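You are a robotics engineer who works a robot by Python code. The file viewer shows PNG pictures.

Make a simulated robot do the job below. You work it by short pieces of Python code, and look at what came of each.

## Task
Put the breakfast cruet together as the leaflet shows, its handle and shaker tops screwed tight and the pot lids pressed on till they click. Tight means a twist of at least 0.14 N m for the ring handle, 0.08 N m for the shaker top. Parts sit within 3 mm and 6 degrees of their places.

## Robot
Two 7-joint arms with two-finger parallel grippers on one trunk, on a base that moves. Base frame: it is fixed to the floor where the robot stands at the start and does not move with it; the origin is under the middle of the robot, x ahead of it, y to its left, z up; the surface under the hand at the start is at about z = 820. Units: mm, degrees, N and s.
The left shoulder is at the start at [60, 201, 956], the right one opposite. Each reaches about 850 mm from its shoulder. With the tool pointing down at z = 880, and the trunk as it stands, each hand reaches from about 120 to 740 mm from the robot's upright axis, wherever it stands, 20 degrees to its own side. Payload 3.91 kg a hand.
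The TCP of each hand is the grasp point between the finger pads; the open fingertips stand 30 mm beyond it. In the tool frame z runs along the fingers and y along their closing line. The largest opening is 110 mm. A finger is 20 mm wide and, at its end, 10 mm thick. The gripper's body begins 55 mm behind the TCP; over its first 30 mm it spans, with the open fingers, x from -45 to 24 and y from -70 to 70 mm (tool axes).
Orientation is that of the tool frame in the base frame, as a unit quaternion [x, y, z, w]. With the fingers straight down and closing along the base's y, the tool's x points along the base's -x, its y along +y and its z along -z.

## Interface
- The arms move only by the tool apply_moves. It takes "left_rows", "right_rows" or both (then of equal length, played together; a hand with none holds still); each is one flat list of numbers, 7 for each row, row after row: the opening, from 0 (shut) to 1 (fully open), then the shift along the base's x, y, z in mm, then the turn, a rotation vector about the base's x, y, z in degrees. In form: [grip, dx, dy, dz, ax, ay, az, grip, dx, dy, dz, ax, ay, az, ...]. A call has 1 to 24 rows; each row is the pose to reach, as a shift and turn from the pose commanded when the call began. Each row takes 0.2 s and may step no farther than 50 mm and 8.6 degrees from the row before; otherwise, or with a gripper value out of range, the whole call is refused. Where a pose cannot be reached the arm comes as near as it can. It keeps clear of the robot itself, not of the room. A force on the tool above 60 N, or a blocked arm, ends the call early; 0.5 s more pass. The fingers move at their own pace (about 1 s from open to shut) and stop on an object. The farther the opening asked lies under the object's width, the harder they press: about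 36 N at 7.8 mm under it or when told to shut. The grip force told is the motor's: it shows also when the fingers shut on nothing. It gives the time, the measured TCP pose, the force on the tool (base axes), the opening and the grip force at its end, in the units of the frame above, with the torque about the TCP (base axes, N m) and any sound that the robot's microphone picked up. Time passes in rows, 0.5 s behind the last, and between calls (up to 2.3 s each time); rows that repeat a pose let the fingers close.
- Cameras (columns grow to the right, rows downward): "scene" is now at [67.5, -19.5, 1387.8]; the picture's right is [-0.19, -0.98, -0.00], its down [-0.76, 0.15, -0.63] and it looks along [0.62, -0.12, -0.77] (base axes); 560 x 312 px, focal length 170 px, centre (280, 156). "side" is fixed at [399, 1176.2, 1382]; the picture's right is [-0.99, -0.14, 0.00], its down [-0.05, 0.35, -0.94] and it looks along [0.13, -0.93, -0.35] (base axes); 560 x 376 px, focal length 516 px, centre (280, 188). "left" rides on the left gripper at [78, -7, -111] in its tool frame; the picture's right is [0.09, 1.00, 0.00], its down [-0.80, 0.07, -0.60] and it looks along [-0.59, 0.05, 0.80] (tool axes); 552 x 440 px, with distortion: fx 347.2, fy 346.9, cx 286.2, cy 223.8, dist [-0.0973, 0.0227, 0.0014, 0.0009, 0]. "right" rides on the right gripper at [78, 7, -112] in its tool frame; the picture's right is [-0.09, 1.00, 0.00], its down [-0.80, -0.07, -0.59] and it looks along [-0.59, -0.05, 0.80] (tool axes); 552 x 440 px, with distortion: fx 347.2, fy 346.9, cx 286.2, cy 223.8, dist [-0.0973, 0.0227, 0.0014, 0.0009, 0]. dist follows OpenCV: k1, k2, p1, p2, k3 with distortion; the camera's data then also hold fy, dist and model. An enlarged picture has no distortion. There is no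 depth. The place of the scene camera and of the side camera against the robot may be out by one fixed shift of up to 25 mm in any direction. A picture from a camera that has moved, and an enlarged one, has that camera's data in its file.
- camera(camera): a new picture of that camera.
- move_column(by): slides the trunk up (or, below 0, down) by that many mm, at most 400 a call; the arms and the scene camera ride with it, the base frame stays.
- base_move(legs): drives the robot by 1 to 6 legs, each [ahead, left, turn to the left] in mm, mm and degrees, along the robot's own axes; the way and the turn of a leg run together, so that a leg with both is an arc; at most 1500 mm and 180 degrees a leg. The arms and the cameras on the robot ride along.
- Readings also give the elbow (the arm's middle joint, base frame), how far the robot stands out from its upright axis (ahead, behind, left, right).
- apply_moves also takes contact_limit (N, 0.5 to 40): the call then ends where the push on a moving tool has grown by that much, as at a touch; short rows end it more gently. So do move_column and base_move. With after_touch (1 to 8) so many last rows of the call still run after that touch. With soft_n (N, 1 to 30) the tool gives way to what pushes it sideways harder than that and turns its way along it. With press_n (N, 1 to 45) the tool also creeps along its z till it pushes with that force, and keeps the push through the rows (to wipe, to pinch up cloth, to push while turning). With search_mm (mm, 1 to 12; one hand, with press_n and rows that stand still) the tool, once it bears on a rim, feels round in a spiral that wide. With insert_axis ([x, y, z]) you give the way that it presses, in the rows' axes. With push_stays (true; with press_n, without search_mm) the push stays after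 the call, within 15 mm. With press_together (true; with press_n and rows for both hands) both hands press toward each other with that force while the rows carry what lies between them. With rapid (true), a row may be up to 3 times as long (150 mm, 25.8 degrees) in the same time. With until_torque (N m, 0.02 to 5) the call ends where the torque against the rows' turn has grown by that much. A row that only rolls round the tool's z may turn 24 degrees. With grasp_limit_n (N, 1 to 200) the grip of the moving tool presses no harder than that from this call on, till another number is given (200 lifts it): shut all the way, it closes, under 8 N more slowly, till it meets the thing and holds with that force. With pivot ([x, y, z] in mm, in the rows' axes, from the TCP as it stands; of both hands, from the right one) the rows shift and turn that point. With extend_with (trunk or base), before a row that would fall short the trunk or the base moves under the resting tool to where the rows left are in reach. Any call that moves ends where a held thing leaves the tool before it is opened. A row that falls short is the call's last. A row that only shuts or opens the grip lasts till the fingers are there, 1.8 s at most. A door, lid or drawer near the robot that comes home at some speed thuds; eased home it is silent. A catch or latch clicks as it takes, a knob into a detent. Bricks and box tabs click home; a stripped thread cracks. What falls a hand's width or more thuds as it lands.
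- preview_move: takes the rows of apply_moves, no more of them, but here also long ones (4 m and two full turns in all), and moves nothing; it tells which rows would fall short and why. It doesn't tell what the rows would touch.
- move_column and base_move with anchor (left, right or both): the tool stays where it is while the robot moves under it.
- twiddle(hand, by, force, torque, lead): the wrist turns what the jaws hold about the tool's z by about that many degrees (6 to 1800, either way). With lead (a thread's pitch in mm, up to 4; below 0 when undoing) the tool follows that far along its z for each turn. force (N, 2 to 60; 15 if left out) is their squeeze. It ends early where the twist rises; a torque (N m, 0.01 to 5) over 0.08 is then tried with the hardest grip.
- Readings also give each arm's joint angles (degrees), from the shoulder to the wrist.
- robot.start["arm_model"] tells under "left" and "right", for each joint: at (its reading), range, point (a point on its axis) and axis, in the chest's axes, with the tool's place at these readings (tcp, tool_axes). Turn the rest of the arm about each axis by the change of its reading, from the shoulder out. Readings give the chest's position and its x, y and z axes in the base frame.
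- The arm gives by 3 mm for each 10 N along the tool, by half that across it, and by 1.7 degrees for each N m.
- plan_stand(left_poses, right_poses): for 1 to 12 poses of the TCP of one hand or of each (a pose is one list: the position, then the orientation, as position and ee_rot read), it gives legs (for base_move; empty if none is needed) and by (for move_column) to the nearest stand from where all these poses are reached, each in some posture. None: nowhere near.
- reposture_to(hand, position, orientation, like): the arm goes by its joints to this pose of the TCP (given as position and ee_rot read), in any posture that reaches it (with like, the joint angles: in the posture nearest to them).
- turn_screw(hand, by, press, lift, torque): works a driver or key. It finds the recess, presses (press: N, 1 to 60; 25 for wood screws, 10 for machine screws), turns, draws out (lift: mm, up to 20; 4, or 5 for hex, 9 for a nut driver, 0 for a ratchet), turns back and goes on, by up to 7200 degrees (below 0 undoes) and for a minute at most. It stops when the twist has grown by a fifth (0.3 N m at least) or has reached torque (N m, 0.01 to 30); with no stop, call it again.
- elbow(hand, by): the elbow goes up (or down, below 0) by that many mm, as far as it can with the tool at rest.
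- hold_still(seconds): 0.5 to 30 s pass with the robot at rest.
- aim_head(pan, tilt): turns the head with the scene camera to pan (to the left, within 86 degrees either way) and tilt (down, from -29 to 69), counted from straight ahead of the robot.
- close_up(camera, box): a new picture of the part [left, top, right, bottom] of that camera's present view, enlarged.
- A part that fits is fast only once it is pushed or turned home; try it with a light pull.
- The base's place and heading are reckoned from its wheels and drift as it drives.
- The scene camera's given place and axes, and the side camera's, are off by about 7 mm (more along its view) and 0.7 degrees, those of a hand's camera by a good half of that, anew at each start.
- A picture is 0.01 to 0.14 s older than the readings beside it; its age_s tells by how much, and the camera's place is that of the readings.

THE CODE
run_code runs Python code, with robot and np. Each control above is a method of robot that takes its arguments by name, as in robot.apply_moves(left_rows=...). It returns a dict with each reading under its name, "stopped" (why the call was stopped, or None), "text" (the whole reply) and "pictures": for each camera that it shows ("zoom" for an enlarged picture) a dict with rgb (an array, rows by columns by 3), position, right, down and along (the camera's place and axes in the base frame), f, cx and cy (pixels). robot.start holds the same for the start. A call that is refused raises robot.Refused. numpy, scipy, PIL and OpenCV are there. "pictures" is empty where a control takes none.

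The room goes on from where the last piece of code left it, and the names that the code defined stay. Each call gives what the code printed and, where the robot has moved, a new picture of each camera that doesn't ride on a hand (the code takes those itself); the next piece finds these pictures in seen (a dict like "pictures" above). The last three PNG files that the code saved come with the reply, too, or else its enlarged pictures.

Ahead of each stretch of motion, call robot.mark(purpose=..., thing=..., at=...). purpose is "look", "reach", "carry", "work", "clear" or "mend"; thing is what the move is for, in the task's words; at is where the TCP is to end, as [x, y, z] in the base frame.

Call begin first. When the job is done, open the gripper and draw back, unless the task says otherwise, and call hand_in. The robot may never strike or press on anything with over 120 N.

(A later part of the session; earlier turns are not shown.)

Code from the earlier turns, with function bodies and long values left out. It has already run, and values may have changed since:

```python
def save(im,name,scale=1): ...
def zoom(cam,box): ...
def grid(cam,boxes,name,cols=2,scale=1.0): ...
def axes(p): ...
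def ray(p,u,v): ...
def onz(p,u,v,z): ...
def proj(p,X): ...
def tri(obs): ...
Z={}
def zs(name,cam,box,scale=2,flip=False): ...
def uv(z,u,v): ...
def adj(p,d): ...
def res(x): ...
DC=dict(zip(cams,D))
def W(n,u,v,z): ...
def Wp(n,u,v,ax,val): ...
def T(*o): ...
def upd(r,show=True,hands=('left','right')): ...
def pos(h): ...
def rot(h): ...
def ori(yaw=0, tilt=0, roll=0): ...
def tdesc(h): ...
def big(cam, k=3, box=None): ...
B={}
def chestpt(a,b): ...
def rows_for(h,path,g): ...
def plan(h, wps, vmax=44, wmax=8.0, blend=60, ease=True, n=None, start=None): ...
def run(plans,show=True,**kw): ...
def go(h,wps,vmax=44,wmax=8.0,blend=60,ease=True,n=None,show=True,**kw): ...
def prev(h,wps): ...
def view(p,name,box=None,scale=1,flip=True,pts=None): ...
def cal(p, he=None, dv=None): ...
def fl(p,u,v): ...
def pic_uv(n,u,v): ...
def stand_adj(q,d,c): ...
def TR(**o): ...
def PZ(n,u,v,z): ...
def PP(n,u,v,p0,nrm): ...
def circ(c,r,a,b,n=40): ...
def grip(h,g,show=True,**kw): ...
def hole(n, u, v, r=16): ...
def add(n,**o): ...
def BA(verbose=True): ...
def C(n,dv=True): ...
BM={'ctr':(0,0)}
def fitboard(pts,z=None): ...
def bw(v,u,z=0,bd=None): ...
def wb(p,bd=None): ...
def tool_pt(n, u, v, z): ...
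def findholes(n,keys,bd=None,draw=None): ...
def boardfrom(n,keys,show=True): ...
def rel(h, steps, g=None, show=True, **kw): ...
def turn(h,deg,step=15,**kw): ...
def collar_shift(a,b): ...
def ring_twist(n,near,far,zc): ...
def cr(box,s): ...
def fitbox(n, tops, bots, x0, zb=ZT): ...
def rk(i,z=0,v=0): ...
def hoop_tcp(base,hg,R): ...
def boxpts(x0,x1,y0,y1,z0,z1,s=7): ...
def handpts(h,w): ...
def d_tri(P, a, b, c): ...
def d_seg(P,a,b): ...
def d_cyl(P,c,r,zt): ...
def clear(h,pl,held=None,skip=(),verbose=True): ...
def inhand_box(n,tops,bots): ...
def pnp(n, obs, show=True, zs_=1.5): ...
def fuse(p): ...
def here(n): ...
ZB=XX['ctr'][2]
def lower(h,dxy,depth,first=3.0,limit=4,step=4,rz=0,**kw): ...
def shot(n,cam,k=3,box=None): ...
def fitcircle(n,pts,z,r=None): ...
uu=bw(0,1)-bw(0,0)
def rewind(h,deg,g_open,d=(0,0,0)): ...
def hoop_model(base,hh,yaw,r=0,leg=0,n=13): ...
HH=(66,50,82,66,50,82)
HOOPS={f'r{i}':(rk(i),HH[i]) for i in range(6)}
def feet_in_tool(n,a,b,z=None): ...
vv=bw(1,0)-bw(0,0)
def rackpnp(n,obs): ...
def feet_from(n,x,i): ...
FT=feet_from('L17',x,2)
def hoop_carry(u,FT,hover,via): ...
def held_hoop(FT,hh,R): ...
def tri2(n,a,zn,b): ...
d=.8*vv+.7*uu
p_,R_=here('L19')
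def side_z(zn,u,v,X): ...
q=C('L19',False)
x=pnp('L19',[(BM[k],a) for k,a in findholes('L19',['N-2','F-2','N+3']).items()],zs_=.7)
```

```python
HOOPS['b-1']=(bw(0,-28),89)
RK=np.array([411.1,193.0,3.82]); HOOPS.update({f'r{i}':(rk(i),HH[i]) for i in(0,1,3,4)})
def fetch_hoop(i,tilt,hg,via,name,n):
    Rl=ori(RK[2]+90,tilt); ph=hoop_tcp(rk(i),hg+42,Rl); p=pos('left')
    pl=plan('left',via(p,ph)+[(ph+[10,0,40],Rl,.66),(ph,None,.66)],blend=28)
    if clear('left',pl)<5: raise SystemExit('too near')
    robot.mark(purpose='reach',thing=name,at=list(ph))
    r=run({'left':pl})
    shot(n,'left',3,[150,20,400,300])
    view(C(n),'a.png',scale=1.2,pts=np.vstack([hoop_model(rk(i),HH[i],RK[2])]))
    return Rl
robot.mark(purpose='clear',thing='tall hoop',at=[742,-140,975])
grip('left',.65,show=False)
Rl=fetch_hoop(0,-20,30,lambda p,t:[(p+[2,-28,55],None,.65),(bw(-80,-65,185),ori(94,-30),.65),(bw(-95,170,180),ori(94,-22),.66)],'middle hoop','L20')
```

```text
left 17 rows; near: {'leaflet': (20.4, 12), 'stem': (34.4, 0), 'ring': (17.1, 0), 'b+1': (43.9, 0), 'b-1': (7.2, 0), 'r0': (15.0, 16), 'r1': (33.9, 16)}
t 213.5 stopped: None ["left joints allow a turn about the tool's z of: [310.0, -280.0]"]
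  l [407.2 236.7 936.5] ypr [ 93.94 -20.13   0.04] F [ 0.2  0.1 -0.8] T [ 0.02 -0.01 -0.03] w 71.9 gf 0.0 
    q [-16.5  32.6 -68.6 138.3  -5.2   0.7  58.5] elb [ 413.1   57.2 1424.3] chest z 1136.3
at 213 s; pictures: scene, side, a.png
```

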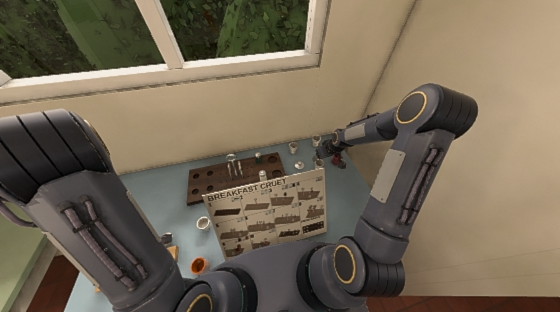

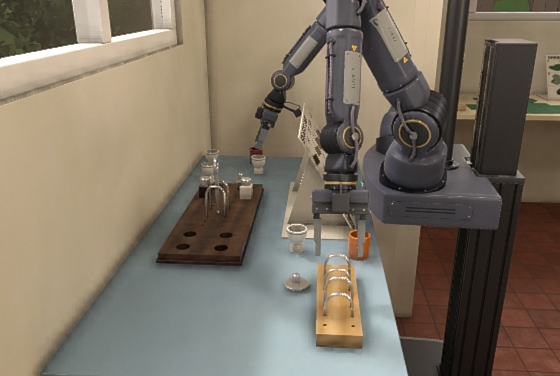

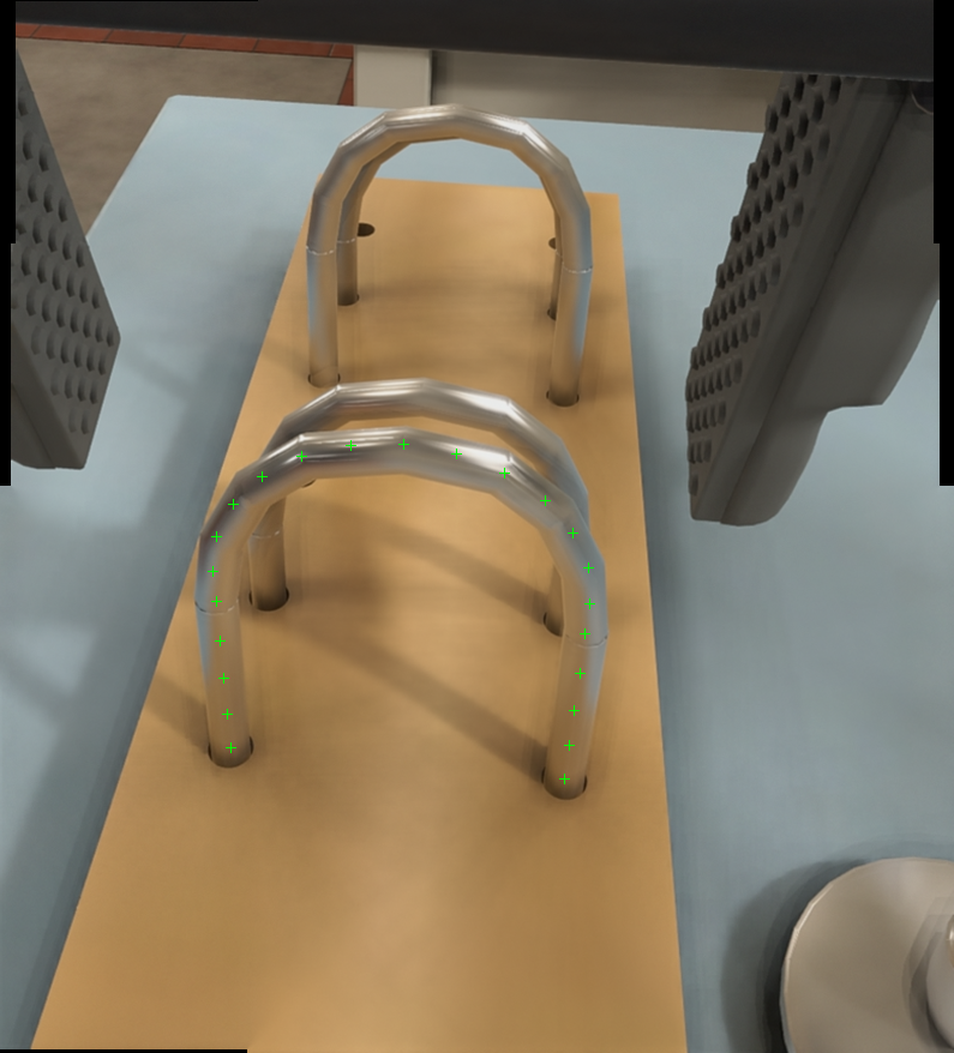

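```python
def grip_hoop(i,hg,Rl,name,n,box=[150,20,400,300]):
    pg=hoop_tcp(rk(i),hg,Rl); pL=plan('left',[(pg,Rl,.64)],vmax=14)
    if clear('left',pL,skip=(f'r{i}',))<5: raise SystemExit('too near')
    robot.mark(purpose='reach',thing=name,at=list(pg))
    run({'left':pL},show=False); grip('left',0)
    shot(n,'left',3,box); del HOOPS[f'r{i}']
    view(C(n),'a.png',scale=1.4,pts=[rk(j,0,v) for j in range(6) for v in(-25,25)])
grip_hoop(0,29,Rl,'middle hoop','L21')
```

```text
left 5 rows; near: {'lid1': (18.7, 4), 'r1': (17.0, 4)}
t 217.1 stopped: None ["left joints allow a turn about the tool's z of: [330.0, -190.0]"]
  l [409.2 233.6 895.9] ypr [ 94.05 -19.79  -0.13] F [-0.1 -0.6  1.3] T [ 0.    0.05 -0.01] w 54.9 gf 35.9 
    q [ -4.2  39.3 -56.2 137.2  -3.2  -7.6  60.2] elb [ 450.7   83.6 1387.3] chest z 1136.3
at 217 s; pictures: scene, side, a.png
```

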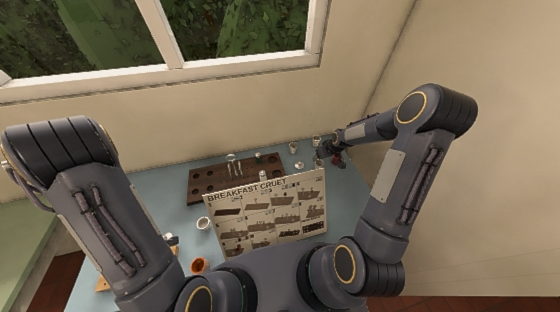

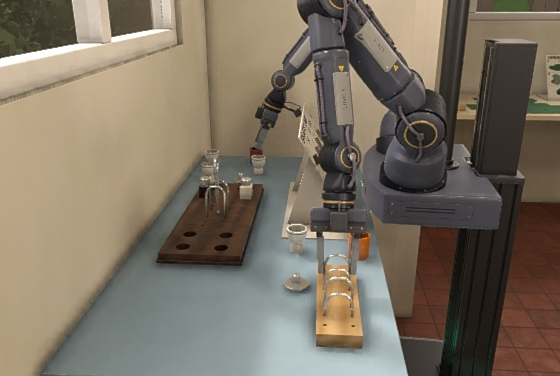

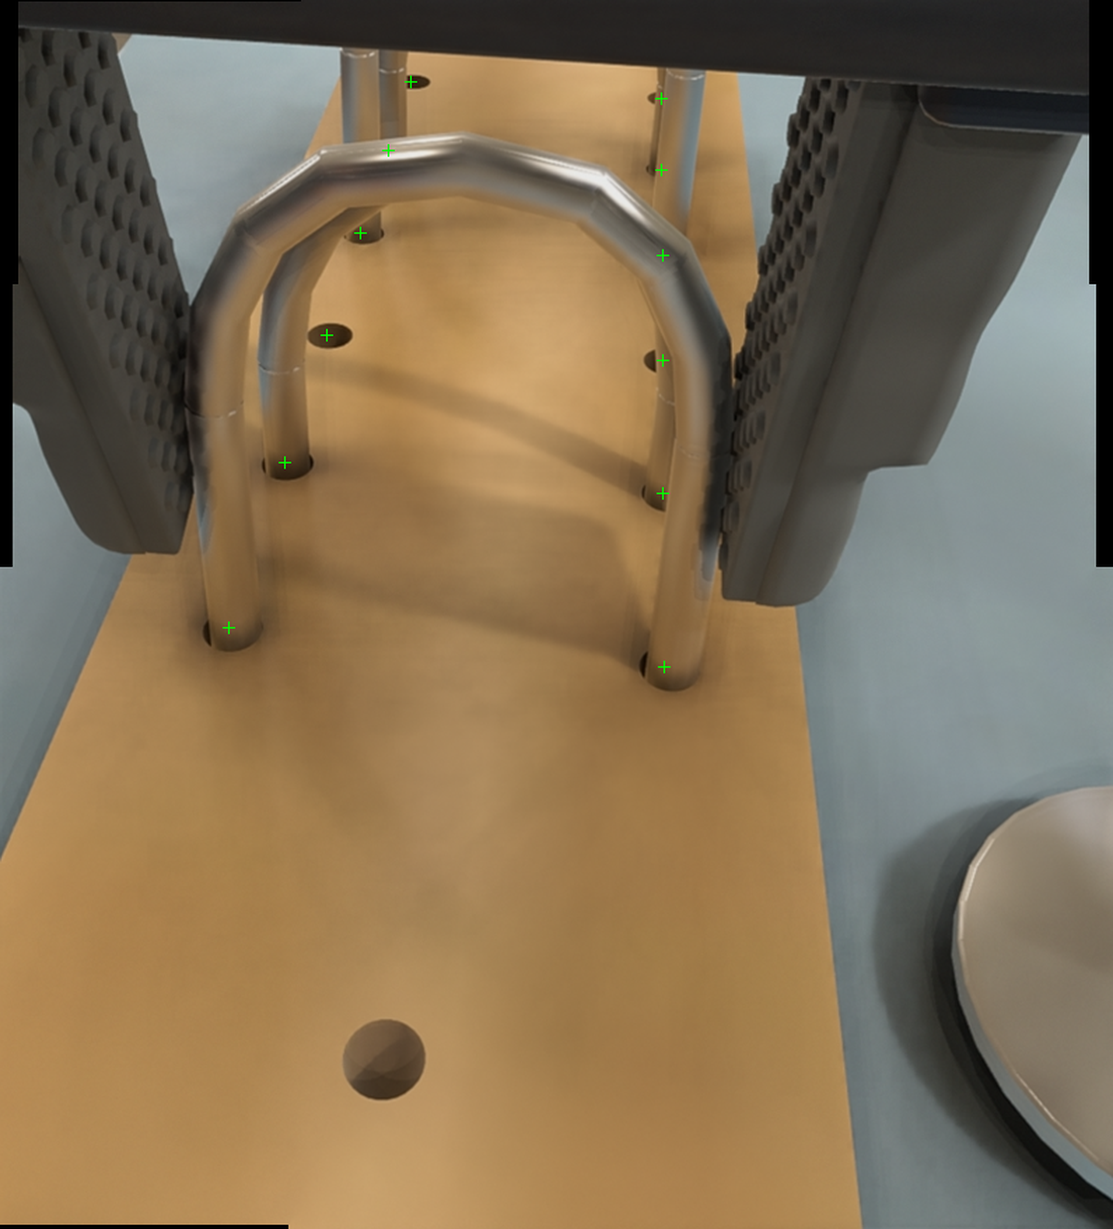

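```python
f=cr([0,0],1.4)
x=rackpnp('L21',[((-49/30,0),f(384,1059.5)),((0,-25),f(233,630)),((0,25),f(670,667)),((1,-25),f(287.5,464)),((2,-25),f(330,335.5)),((3,-25),f(364,234))])
FT=feet_from('L21',x,0); print(FT)
pl,tgt=hoop_carry(-54,FT,28,lambda p,t:[(p+[5,5,62],None,0),(p+[120,20,110],None,0),(bw(-80,215,150),None,0),(bw(-72,-85,170),None,0),(t+[0,-12,60],None,0),(t+[0,-2,18],None,0)])
if clear('left',pl,held_hoop(FT,66,rot('left')))>6:
    robot.mark(purpose='carry',thing='middle hoop',at=list(tgt))
    run({'left':pl})
    shot('L22','left',3,[150,0,400,280]); view(C('L22'),'a.png',scale=1.4)
    zs('s9','side',[190,175,250,222],2)
```

```text
L21 rack [411.61 193.81   3.89  -0.73] res 2.0
(array([ 8.19, 25.67, 50.19]), array([  8.36, -24.33,  50.24]))
left 22 rows; near: {'stem': (32.4, 16), 'ring': (17.0, 21), 'lid1': (24.9, 0), 'white': (37.6, 21), 'blackP': (37.8, 21), 'r1': (16.1, 0), 'b+1': (33.3, 15), 'b-1': (12.8, 21)}
t 222.7 stopped: None ["left joints allow a turn about the tool's z of: [310.0, -80.0]"]
  l [ 742.8 -140.2  924.6] ypr [ 94.05 -19.79  -0.13] F [ 0.1  0.  -0.6] T [ 0.02 -0.01  0.  ] w 54.9 gf 36.5 
    q [-45.3  80.1 -51.9  64.2  16.9  64.7 107. ] elb [ 472.  -193.8 1272.1] chest z 1135.4
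at 223 s; pictures: scene, side, a.png, s9.png
```

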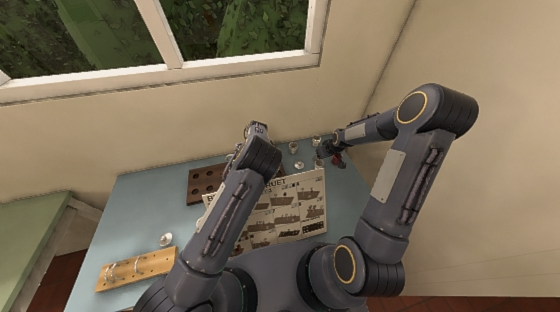

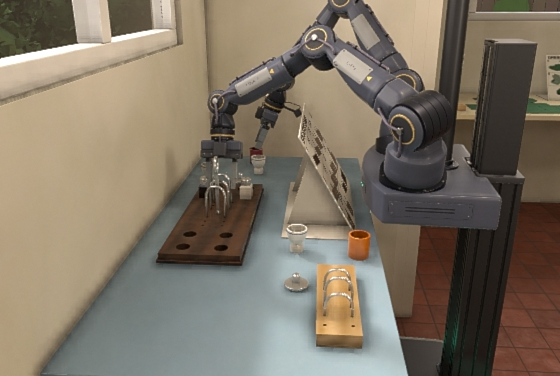

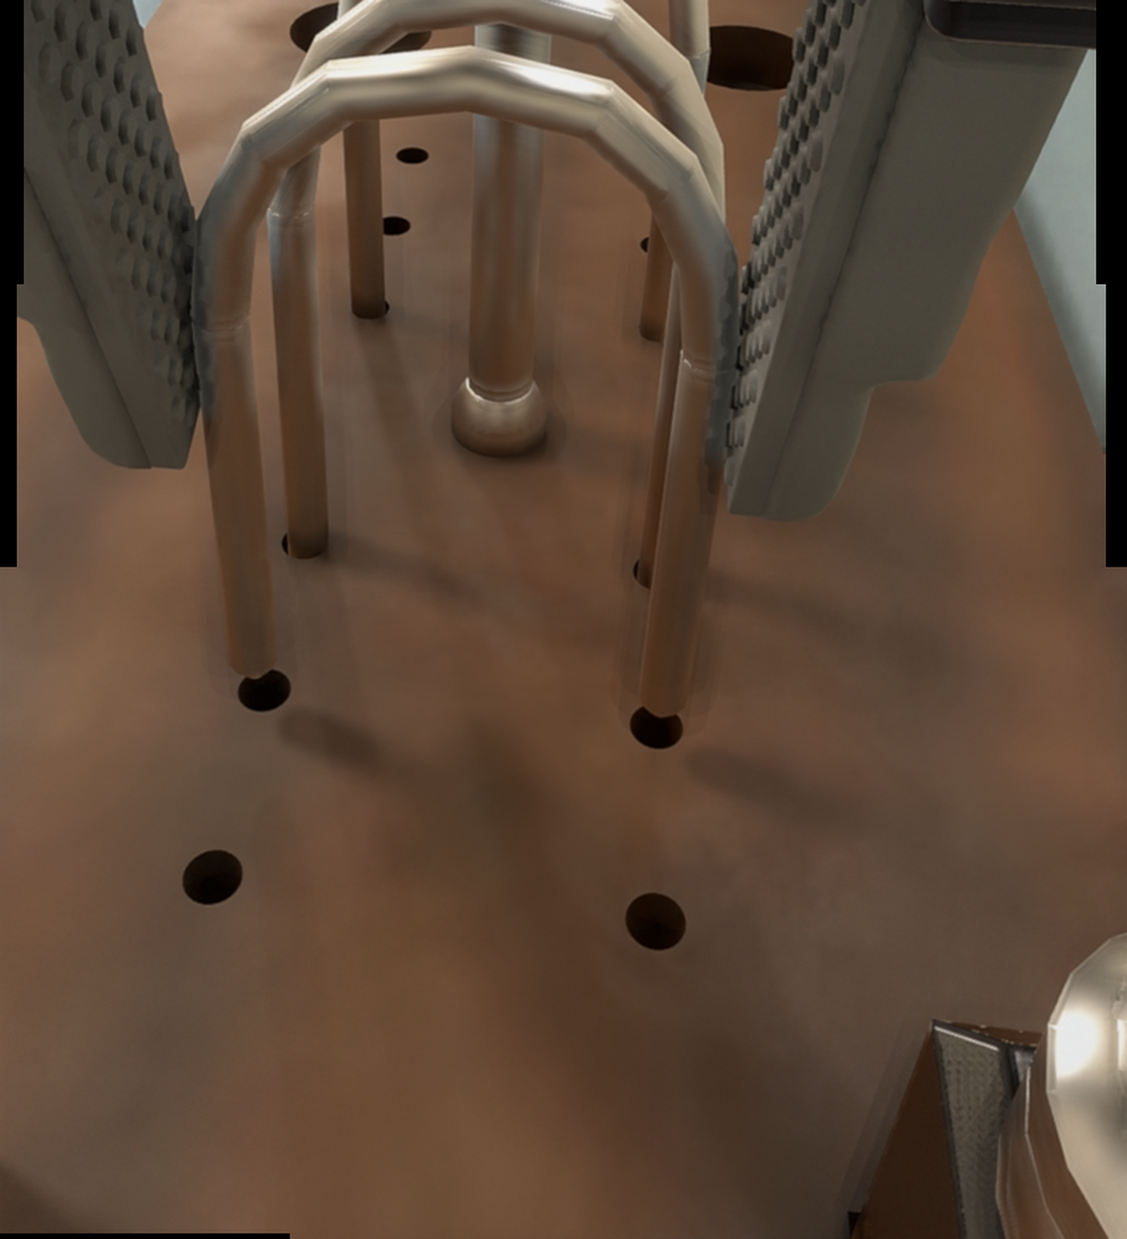

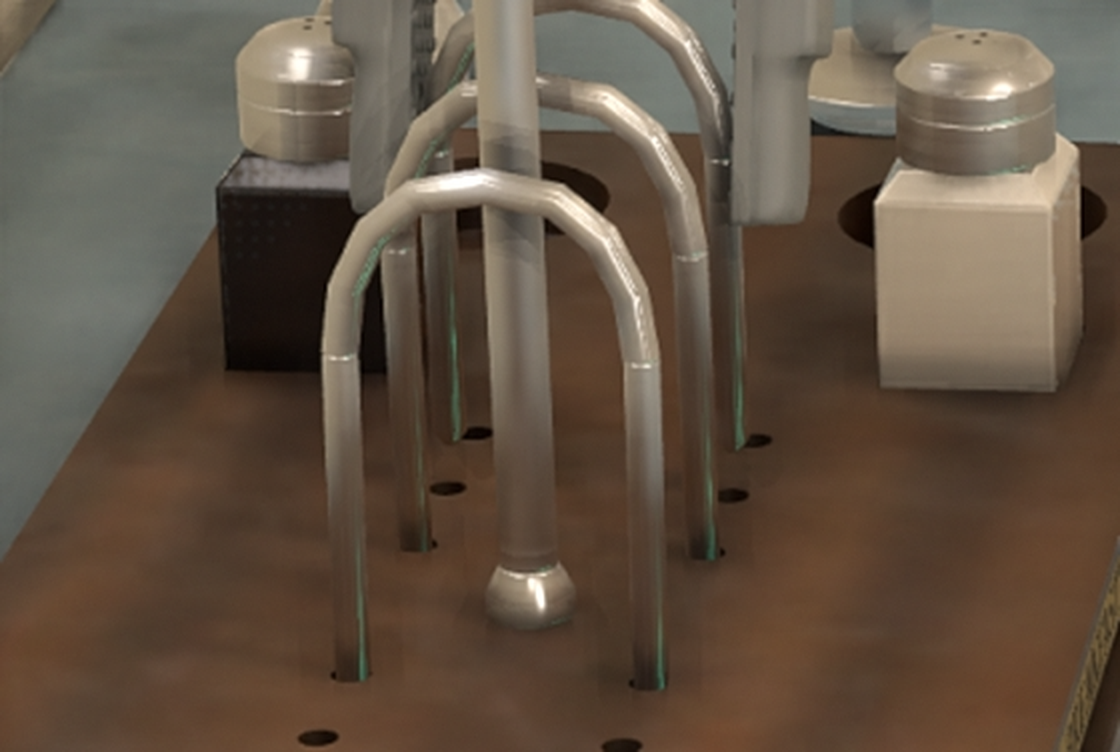

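```python
f=cr([0,0],1.4)
obsb=[(BM['N-2'],f(264,690)),(BM['F-2'],f(656.5,726)),(BM['N-3'],f(212.5,877)),(BM['F-3'],f(656,921.5)),(BM['N+3'],f(412.5,155.5))]
x=pnp('L22',obsb,zs_=.7); p_,R_=here('L22')
fm=[np.r_[wb(p_+R_.apply(a),x[:3]),(p_+R_.apply(a))[2]-ZB-x[3]] for a in FT]; print('feet(model)',fm)
D=[]
for tip,hl in((((254,677),(733,450)),((264,690),(732,495))),(((661,715),(448,443)),((656.5,726),(447.5,488)))):
    a,e1=tri2('L22',f(*tip[0]),'s9',tip[1]); b,e2=tri2('L22',f(*hl[0]),'s9',hl[1]); d=a-b; D.append([d@vv,d@uu,d[2]]); print(D[-1],e1,e2)
```

```text
L22 board [738.52 -75.19   3.9   -0.25] max res 0.4
feet(model) [array([-25.59, -55.66,  28.18]), array([ 24.41, -55.66,  28.2 ])]
[np.float64(0.09313698254709284), np.float64(-3.6521961604538777), np.float64(7.003990901391148)] [0.16 0.16] [0.23 0.23]
[np.float64(0.11181888419340241), np.float64(-3.7058992685311165), np.float64(6.965374301864699)] [0.05 0.05] [0.13 0.13]
at 223 s; pictures: none, as the robot has not moved
```

```python
def seat_hoop(dv,du,depth,n,keys,FT):
    d=dv*vv+du*uu
    r=lower('left',d[:2],depth,first=3,step=3.5,limit=6)
    shot(n,'left',3,[150,0,400,280]); x=pnp(n,[(BM[k],a) for k,a in findholes(n,keys).items()],zs_=.7); p_,R_=here(n)
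    print('feet level',[np.r_[wb(p_+R_.apply(a),x[:3]),(p_+R_.apply(a))[2]-ZB-x[3]] for a in FT]); view(C(n),'a.png',scale=1)
seat_hoop(.2,2.8,26,'L23',['N-3','F-3','N+3'],FT)
```

```text
t 225.1 stopped: stopped in row 9 (left hand): the force on the tool changed by as much as was asked; the commanded pose now lies on the row's line, as far along as the tool got ["left joints allow a turn about the tool's z of: [310.0, -80.0]", "stopped in row 9 (left hand): the force on the tool changed by as much as was asked; the commanded pose now lies on the row's line, as far along as the tool got"]
  l [ 744.2 -136.4  903.2] ypr [ 94.04 -19.58   0.46] F [-1.8 -0.7 -0.5] T [-0.07  0.08 -0.01] w 54.9 gf 35.8 
    q [-43.6  82.  -50.9  63.6  17.4  63.2 107. ] elb [ 478.7 -195.4 1261. ] chest z 1135.3
L23 board [741.75 -77.98   2.01   4.08] max res 10.5
feet level [array([-26.36, -50.71,   2.3 ]), array([ 23.61, -48.96,   1.82])]
at 225 s; pictures: scene, side, a.png
```

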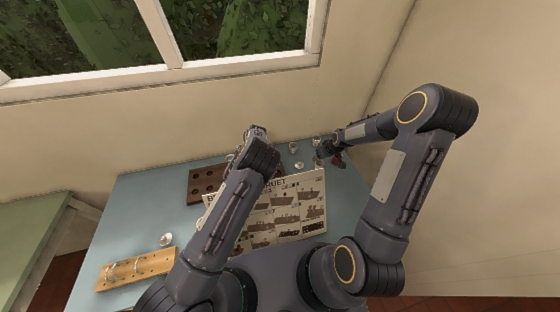

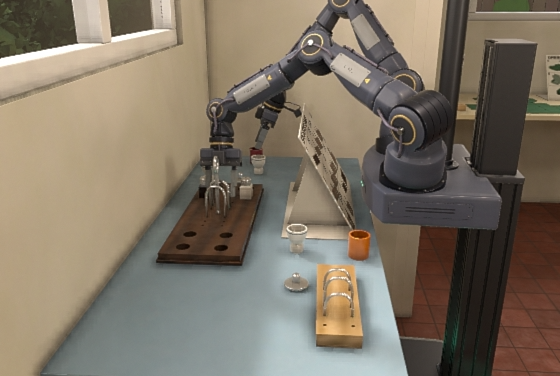

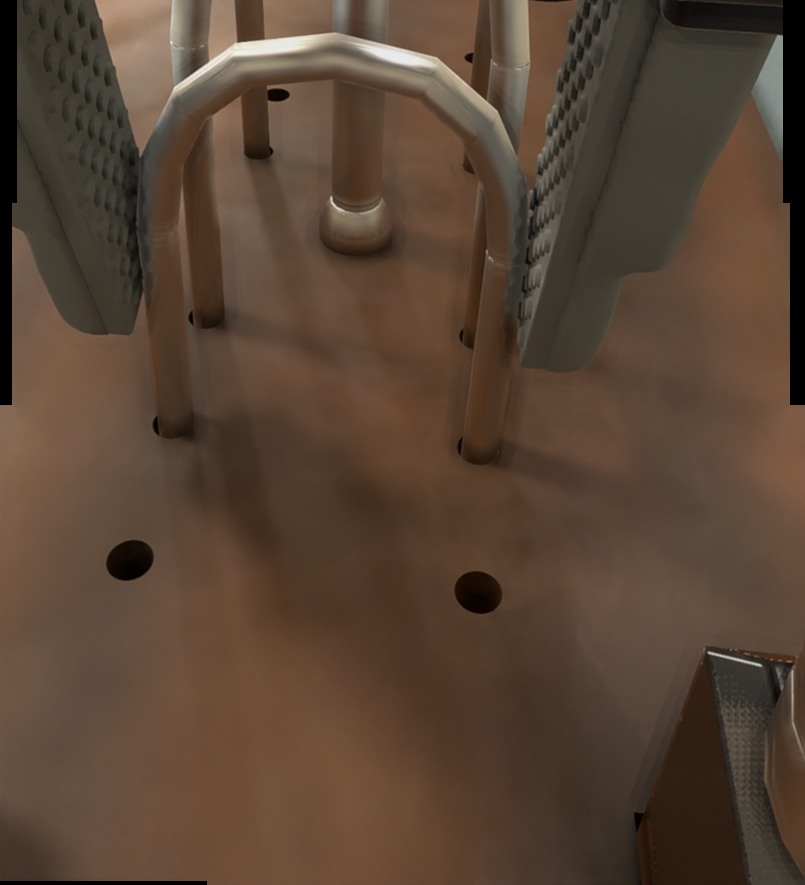

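```python
HOOPS['b-2']=(bw(0,-54),73)
def fetch_hoop(i,tilt,hg,via,name,n):
    Rl=ori(RK[2]+90,tilt); ph=hoop_tcp(rk(i),hg+42,Rl); p=pos('left')
    pl=plan('left',via(p,ph)+[(ph+[10,0,35],Rl,.66),(ph,None,.66)],blend=28)
    if clear('left',pl)<5: raise RuntimeError('too near')
    robot.mark(purpose='reach',thing=name,at=list(ph))
    r=run({'left':pl})
    shot(n,'left',3,[150,20,400,300])
    view(C(n),'a.png',scale=1.2,pts=np.vstack([hoop_model(rk(i),HH[i],RK[2])]))
    return Rl
robot.mark(purpose='clear',thing='middle hoop',at=[744,-150,965])
grip('left',.65,show=False)
Rl=fetch_hoop(3,25,29,lambda p,t:[(p+[1,-16,62],None,.65),(bw(-78,-80,185),ori(94,-15),.65),(bw(-100,200,180),ori(94,8),.66)],'middle hoop','L24')
```

```text
left 19 rows; near: {'stem': (36.2, 0), 'ring': (18.1, 0), 'white': (33.4, 0), 'blackP': (33.5, 0), 'b-1': (15.1, 0), 'b-2': (6.4, 0), 'r3': (14.0, 18), 'r4': (33.7, 18)}
t 230.8 stopped: None ["left joints allow a turn about the tool's z of: [240.0, -190.0]"]
  l [402.  340.6 933.4] ypr [93.7  25.34 -0.16] F [ 0.1 -0.3 -0.3] T [0.01 0.02 0.02] w 72.8 gf 0.0 
    q [ 37.2  36.7 -46.2  93.1  30.8  68.1   1.3] elb [ 399.2  214.8 1348.5] chest z 1135.0
at 231 s; pictures: scene, side, a.png
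```

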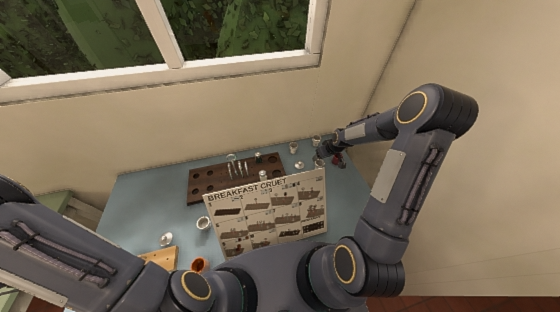

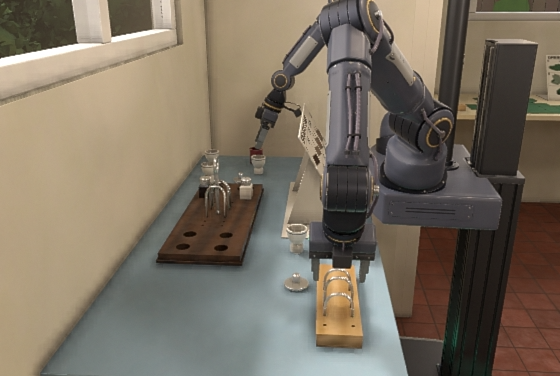

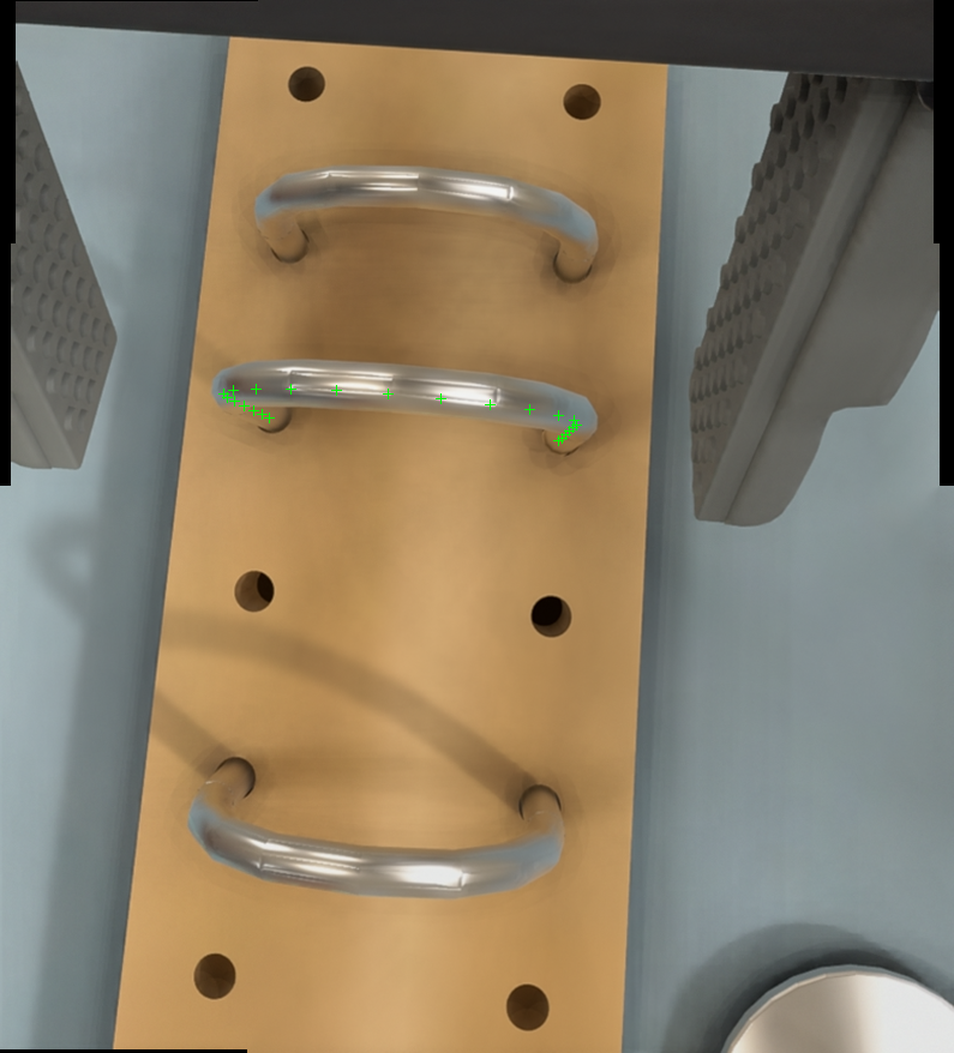

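```python
grip_hoop(3,29,Rl,'middle hoop','L25')
```

```text
left 4 rows; near: {'r1': (44.8, 3), 'r4': (16.4, 3)}
t 233.3 stopped: None ["left joints allow a turn about the tool's z of: [240.0, -190.0]"]
  l [401.7 339.5 893.6] ypr [93.76 25.1   0.09] F [ 0.7 -0.8  0.4] T [ 0.04 -0.02  0.01] w 54.5 gf 35.6 
    q [ 40.2  41.6 -43.5  92.7  33.7  64.   -0.8] elb [ 413.3  229.5 1323. ] chest z 1135.0
at 233 s; pictures: scene, side, a.png
```

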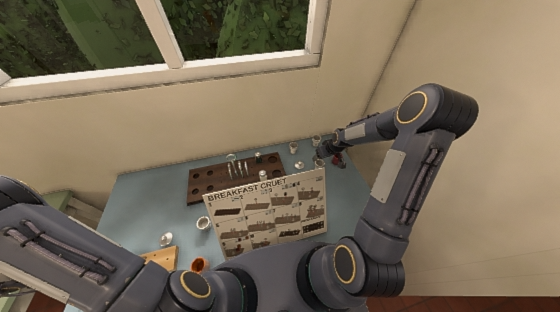

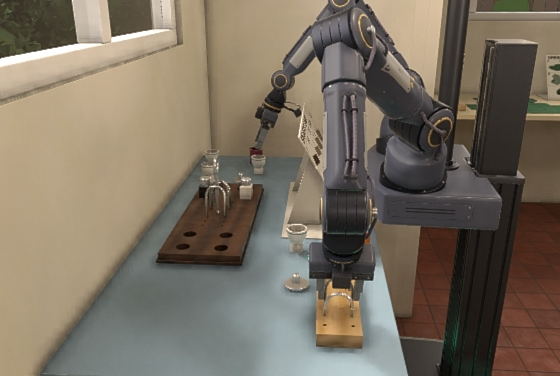

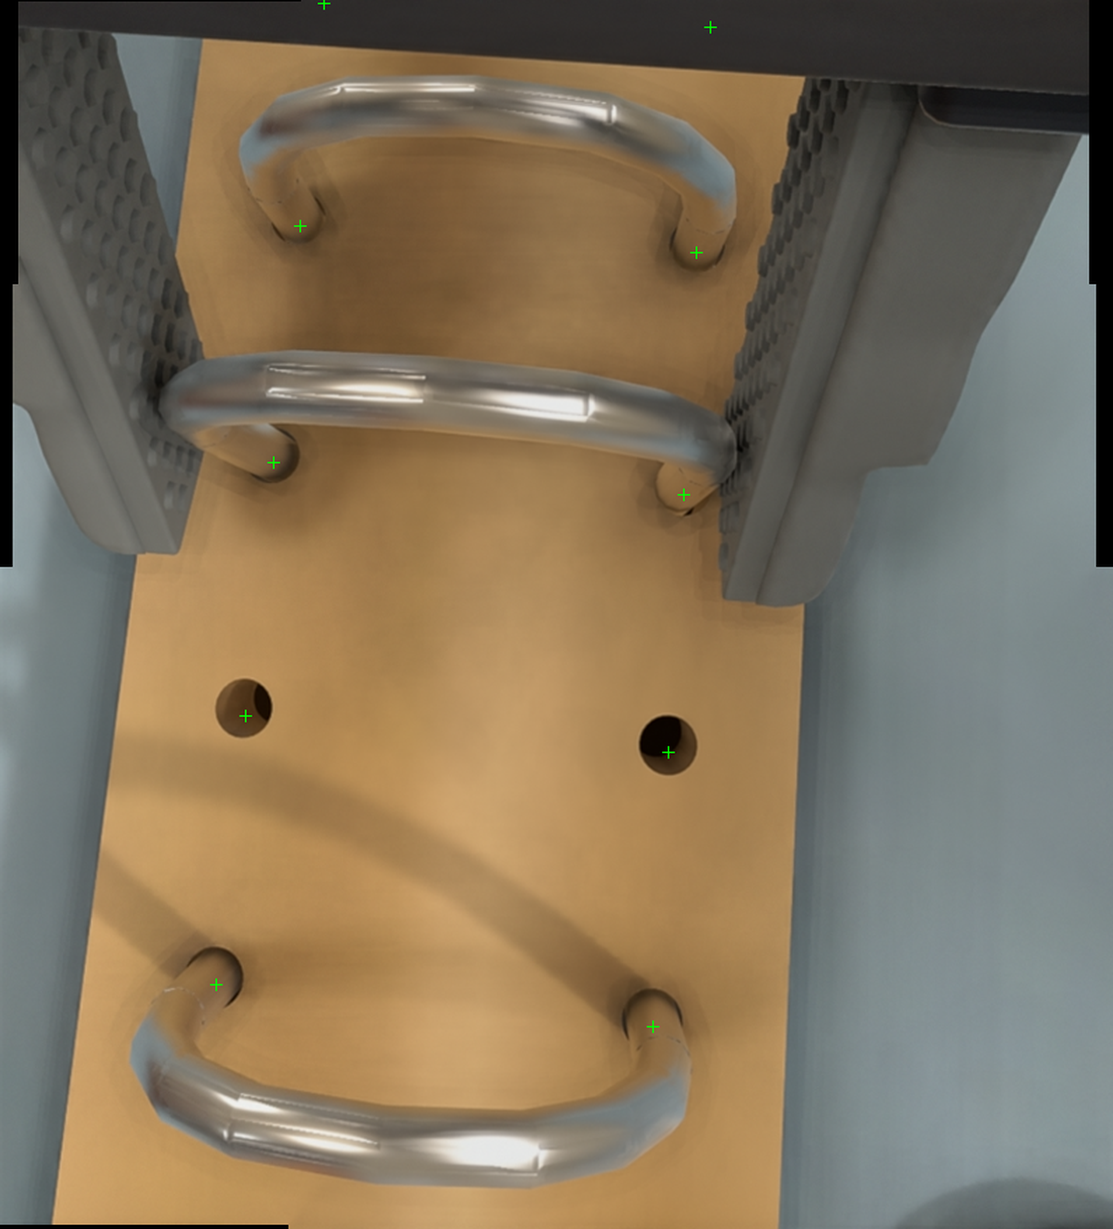

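```python
f=cr([0,0],1.4)
x=rackpnp('L25',[((2,-25),f(244,708.5)),((2,25),f(668,745)),((1,-25),f(214,977)),((1,25),f(652,1019)),((3,-25),f(271,454.5)),((3,25),f(684,487))])
FT=feet_from('L25',x,3); print(FT)
pl,tgt=hoop_carry(54,FT,28,lambda p,t:[(p+[0,0,62],None,0),([560,260,995],None,0),(t+[-8,60,55],None,0),(t+[0,5,20],None,0)])
if clear('left',pl,held_hoop(FT,66,rot('left')))>6:
    robot.mark(purpose='carry',thing='middle hoop',at=list(tgt))
    run({'left':pl})
    shot('L26','left',3,[150,0,400,280]); view(C('L26'),'a.png',scale=1.4)
    zs('s9','side',[180,188,240,235],2)
```

```text
L25 rack [410.84 193.83   3.79   0.47] res 1.0
(array([-12.91,  24.69,  46.33]), array([-12.87, -25.31,  46.25]))
left 18 rows; near: {'stem': (43.4, 17), 'ring': (39.5, 17), 'r1': (32.4, 6), 'r4': (12.6, 0), 'b+1': (9.3, 17)}
t 237.4 stopped: None ["left joints allow a turn about the tool's z of: [290.0, -120.0]"]
  l [734.3 -15.9 923.5] ypr [93.84 24.92  0.1 ] F [-0.3  1.3 -0.5] T [ 0.03  0.01 -0.02] w 54.5 gf 36.1 
    q [-12.1  56.5 -33.2  81.5  41.4  53.8  58.9] elb [ 513.6   16.6 1331.7] chest z 1136.2
at 237 s; pictures: scene, side, a.png, s9.png
```

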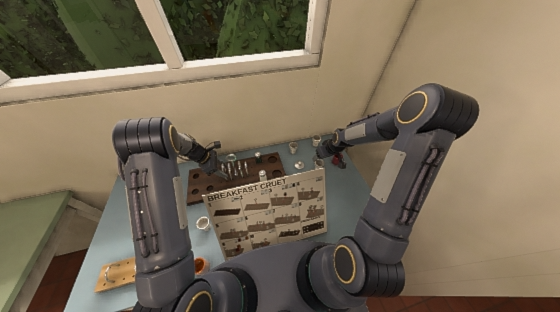

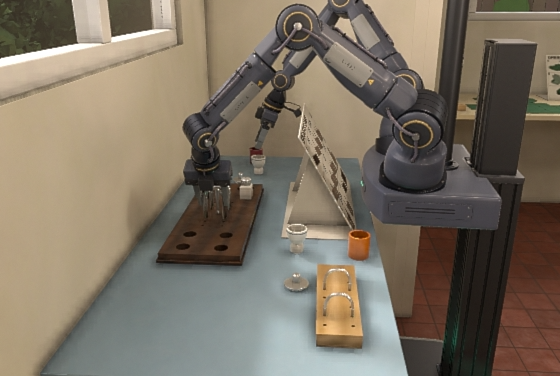

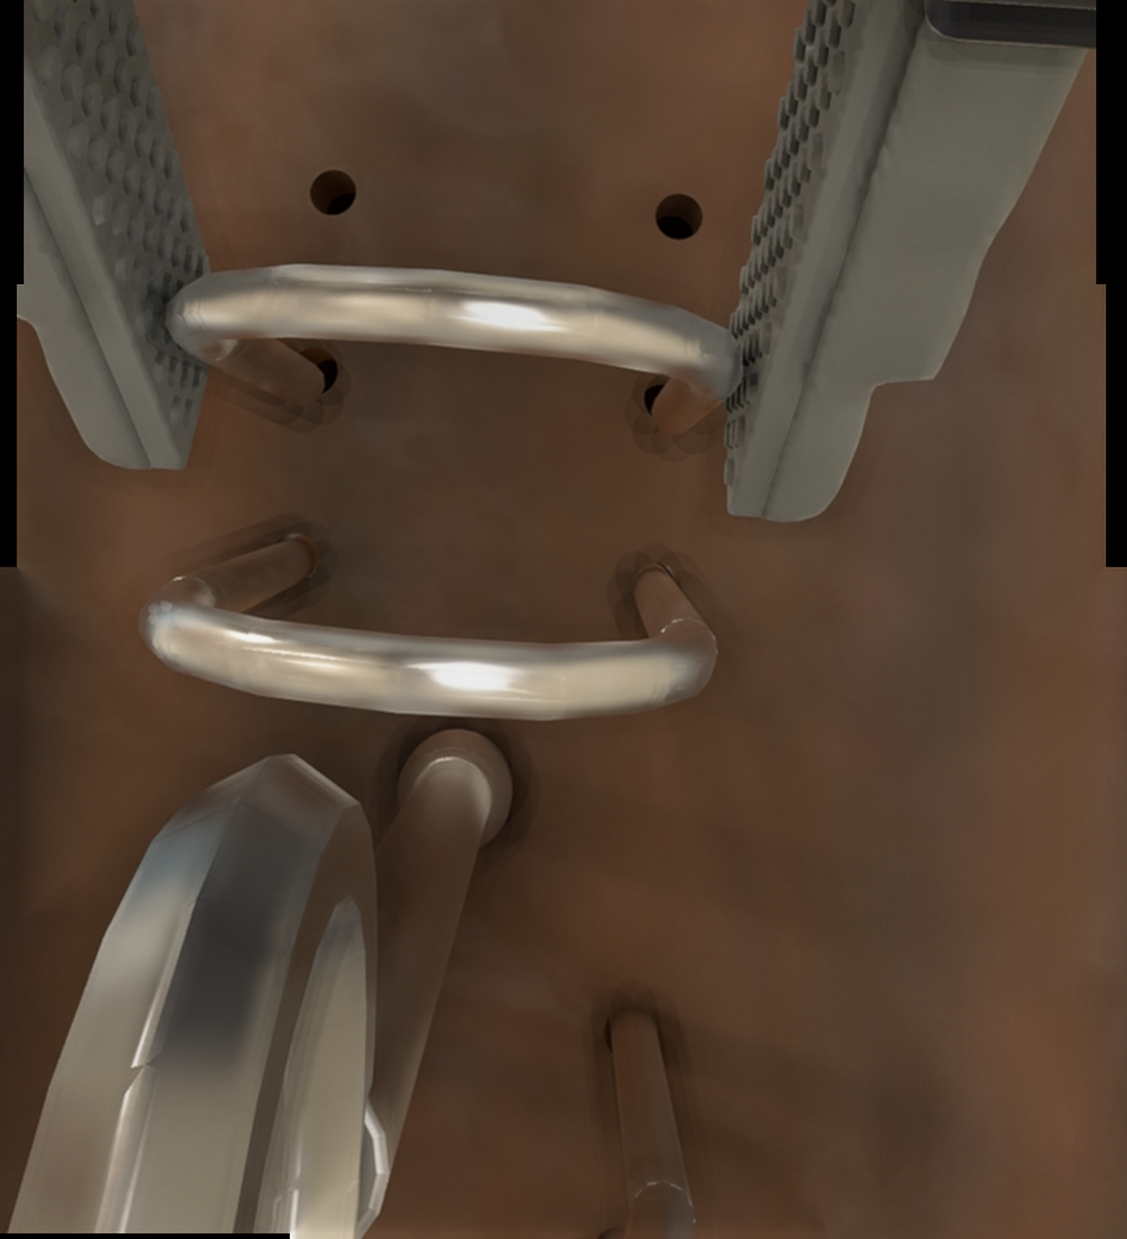

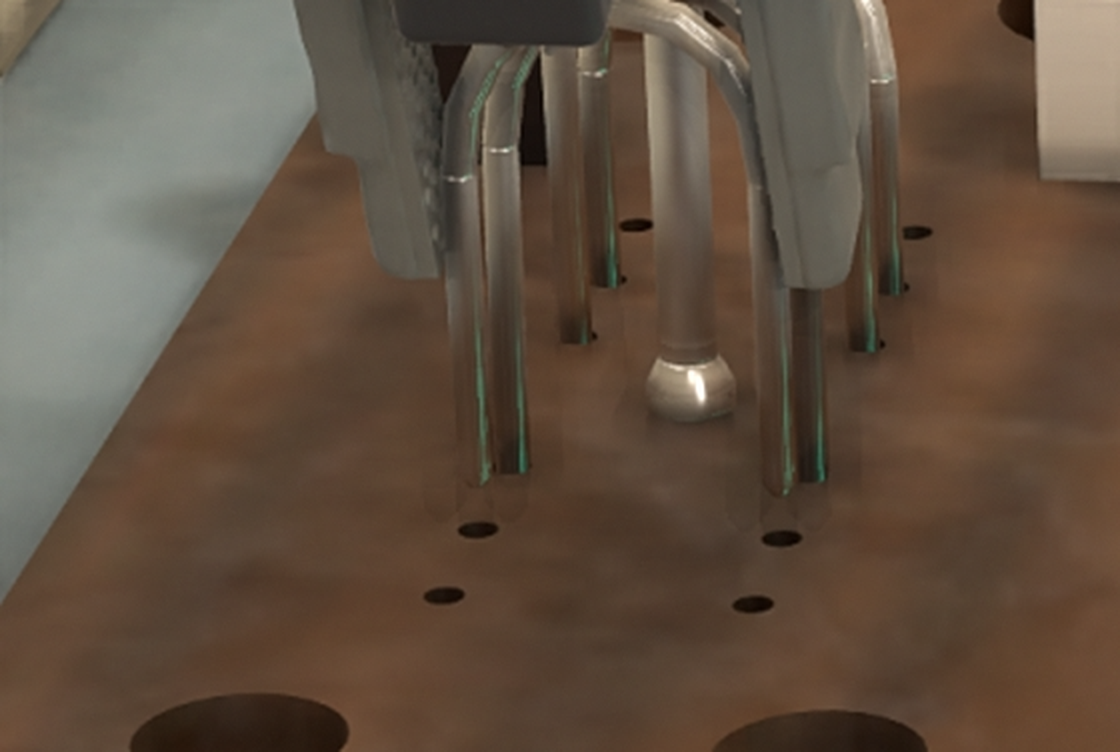

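```python
f=cr([0,0],1.4)
obsb=[(BM['N+3'],f(333,192.5)),(BM['F+3'],f(679,216.5)),(BM['F+2'],f(668,400)),(BM['N+2'],f(314,372)),((0,0),f(456,787))]
x=pnp('L26',obsb[:4],zs_=.5); p_,R_=here('L26')
fm=np.array([np.r_[wb(p_+R_.apply(a),x[:3]),(p_+R_.apply(a))[2]-ZB-x[3]] for a in FT]); print('feet(model)',fm)
zt_=ZB+x[3]+fm[0,2]-19
tp=np.array([wb(onz(C('L26',False),*fl(B['L26'],*f(*a)),zt_),x[:3]) for a in((303,385),(673,412))]); print('tips',tp)
e=(fm[:,:2].mean(0)+tp.mean(0))/2-[0,54]; print(e)
if np.abs(e).max()<3: seat_hoop(-e[0],-e[1],26,'L27',['N+3','F+3'],FT)
```

```text
L26 board [737.64 -74.89   3.86   0.35] max res 0.9
feet(model) [[-24.29  51.26  28.6 ]
 [ 25.71  51.24  28.65]]
tips [[-24.61  51.18]
 [ 25.19  51.4 ]]
[ 0.5  -2.73]
t 239.9 stopped: stopped in row 9 (left hand): the force on the tool changed by as much as was asked; the commanded pose now lies on the row's line, as far along as the tool got ["left joints allow a turn about the tool's z of: [290.0, -130.0]", "stopped in row 9 (left hand): the force on the tool changed by as much as was asked; the commanded pose now lies on the row's line, as far along as the tool got"]
  l [735.4 -13.  901. ] ypr [93.84 24.92  0.1 ] F [ 0.6 -0.6 -0.9] T [-0.02  0.03  0.03] w 54.5 gf 35.8 
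    q [-10.1  58.6 -31.9  81.   42.3  52.   57. ] elb [ 523.5   19.2 1318.4] chest z 1136.0
L27 board [739.09 -75.21   3.89  -0.16] max res 0.2
feet level [array([-24.44,  54.31,   6.52]), array([25.56, 54.24,  6.55])]
at 240 s; pictures: scene, side, a.png
```

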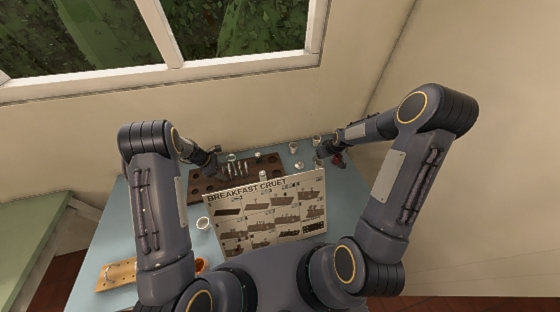

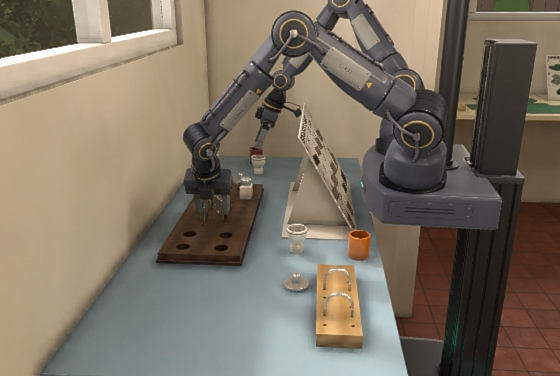

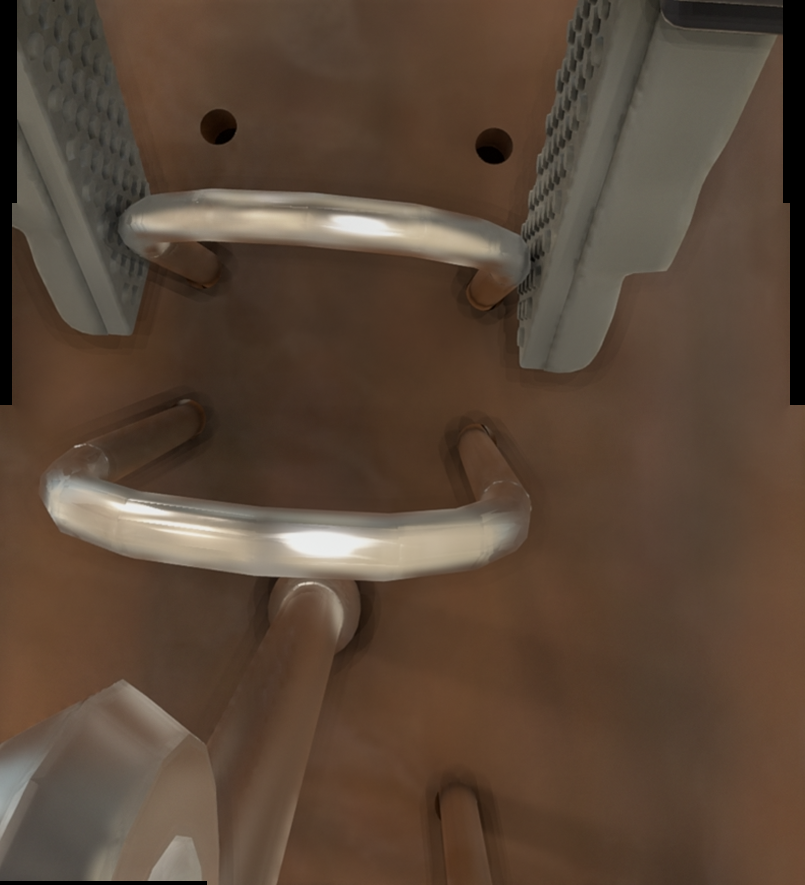

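```python
HOOPS['b+2']=(bw(0,54),73)
robot.mark(purpose='clear',thing='middle hoop',at=[733,12,965])
grip('left',.65,show=False)
Rl=fetch_hoop(4,25,17,lambda p,t:[(p+[-2,24,58],None,.65),([570,220,990],None,.66)],'short hoop','L28')
```

```text
left 15 rows; near: {'ring': (40.8, 0), 'b+1': (18.0, 0), 'b+2': (7.6, 0), 'r4': (16.1, 14)}
t 245.1 stopped: None ["left joints allow a turn about the tool's z of: [240.0, -190.0]"]
  l [400.8 369.  924.5] ypr [93.94 25.25 -0.2 ] F [-0.9  0.5 -0.4] T [-0.01 -0.01  0.03] w 72.8 gf 0.1 
    q [ 41.9  40.1 -44.4  86.4  31.5  70.7   0.9] elb [ 402.   231.6 1329.4] chest z 1134.8
at 245 s; pictures: scene, side, a.png
```

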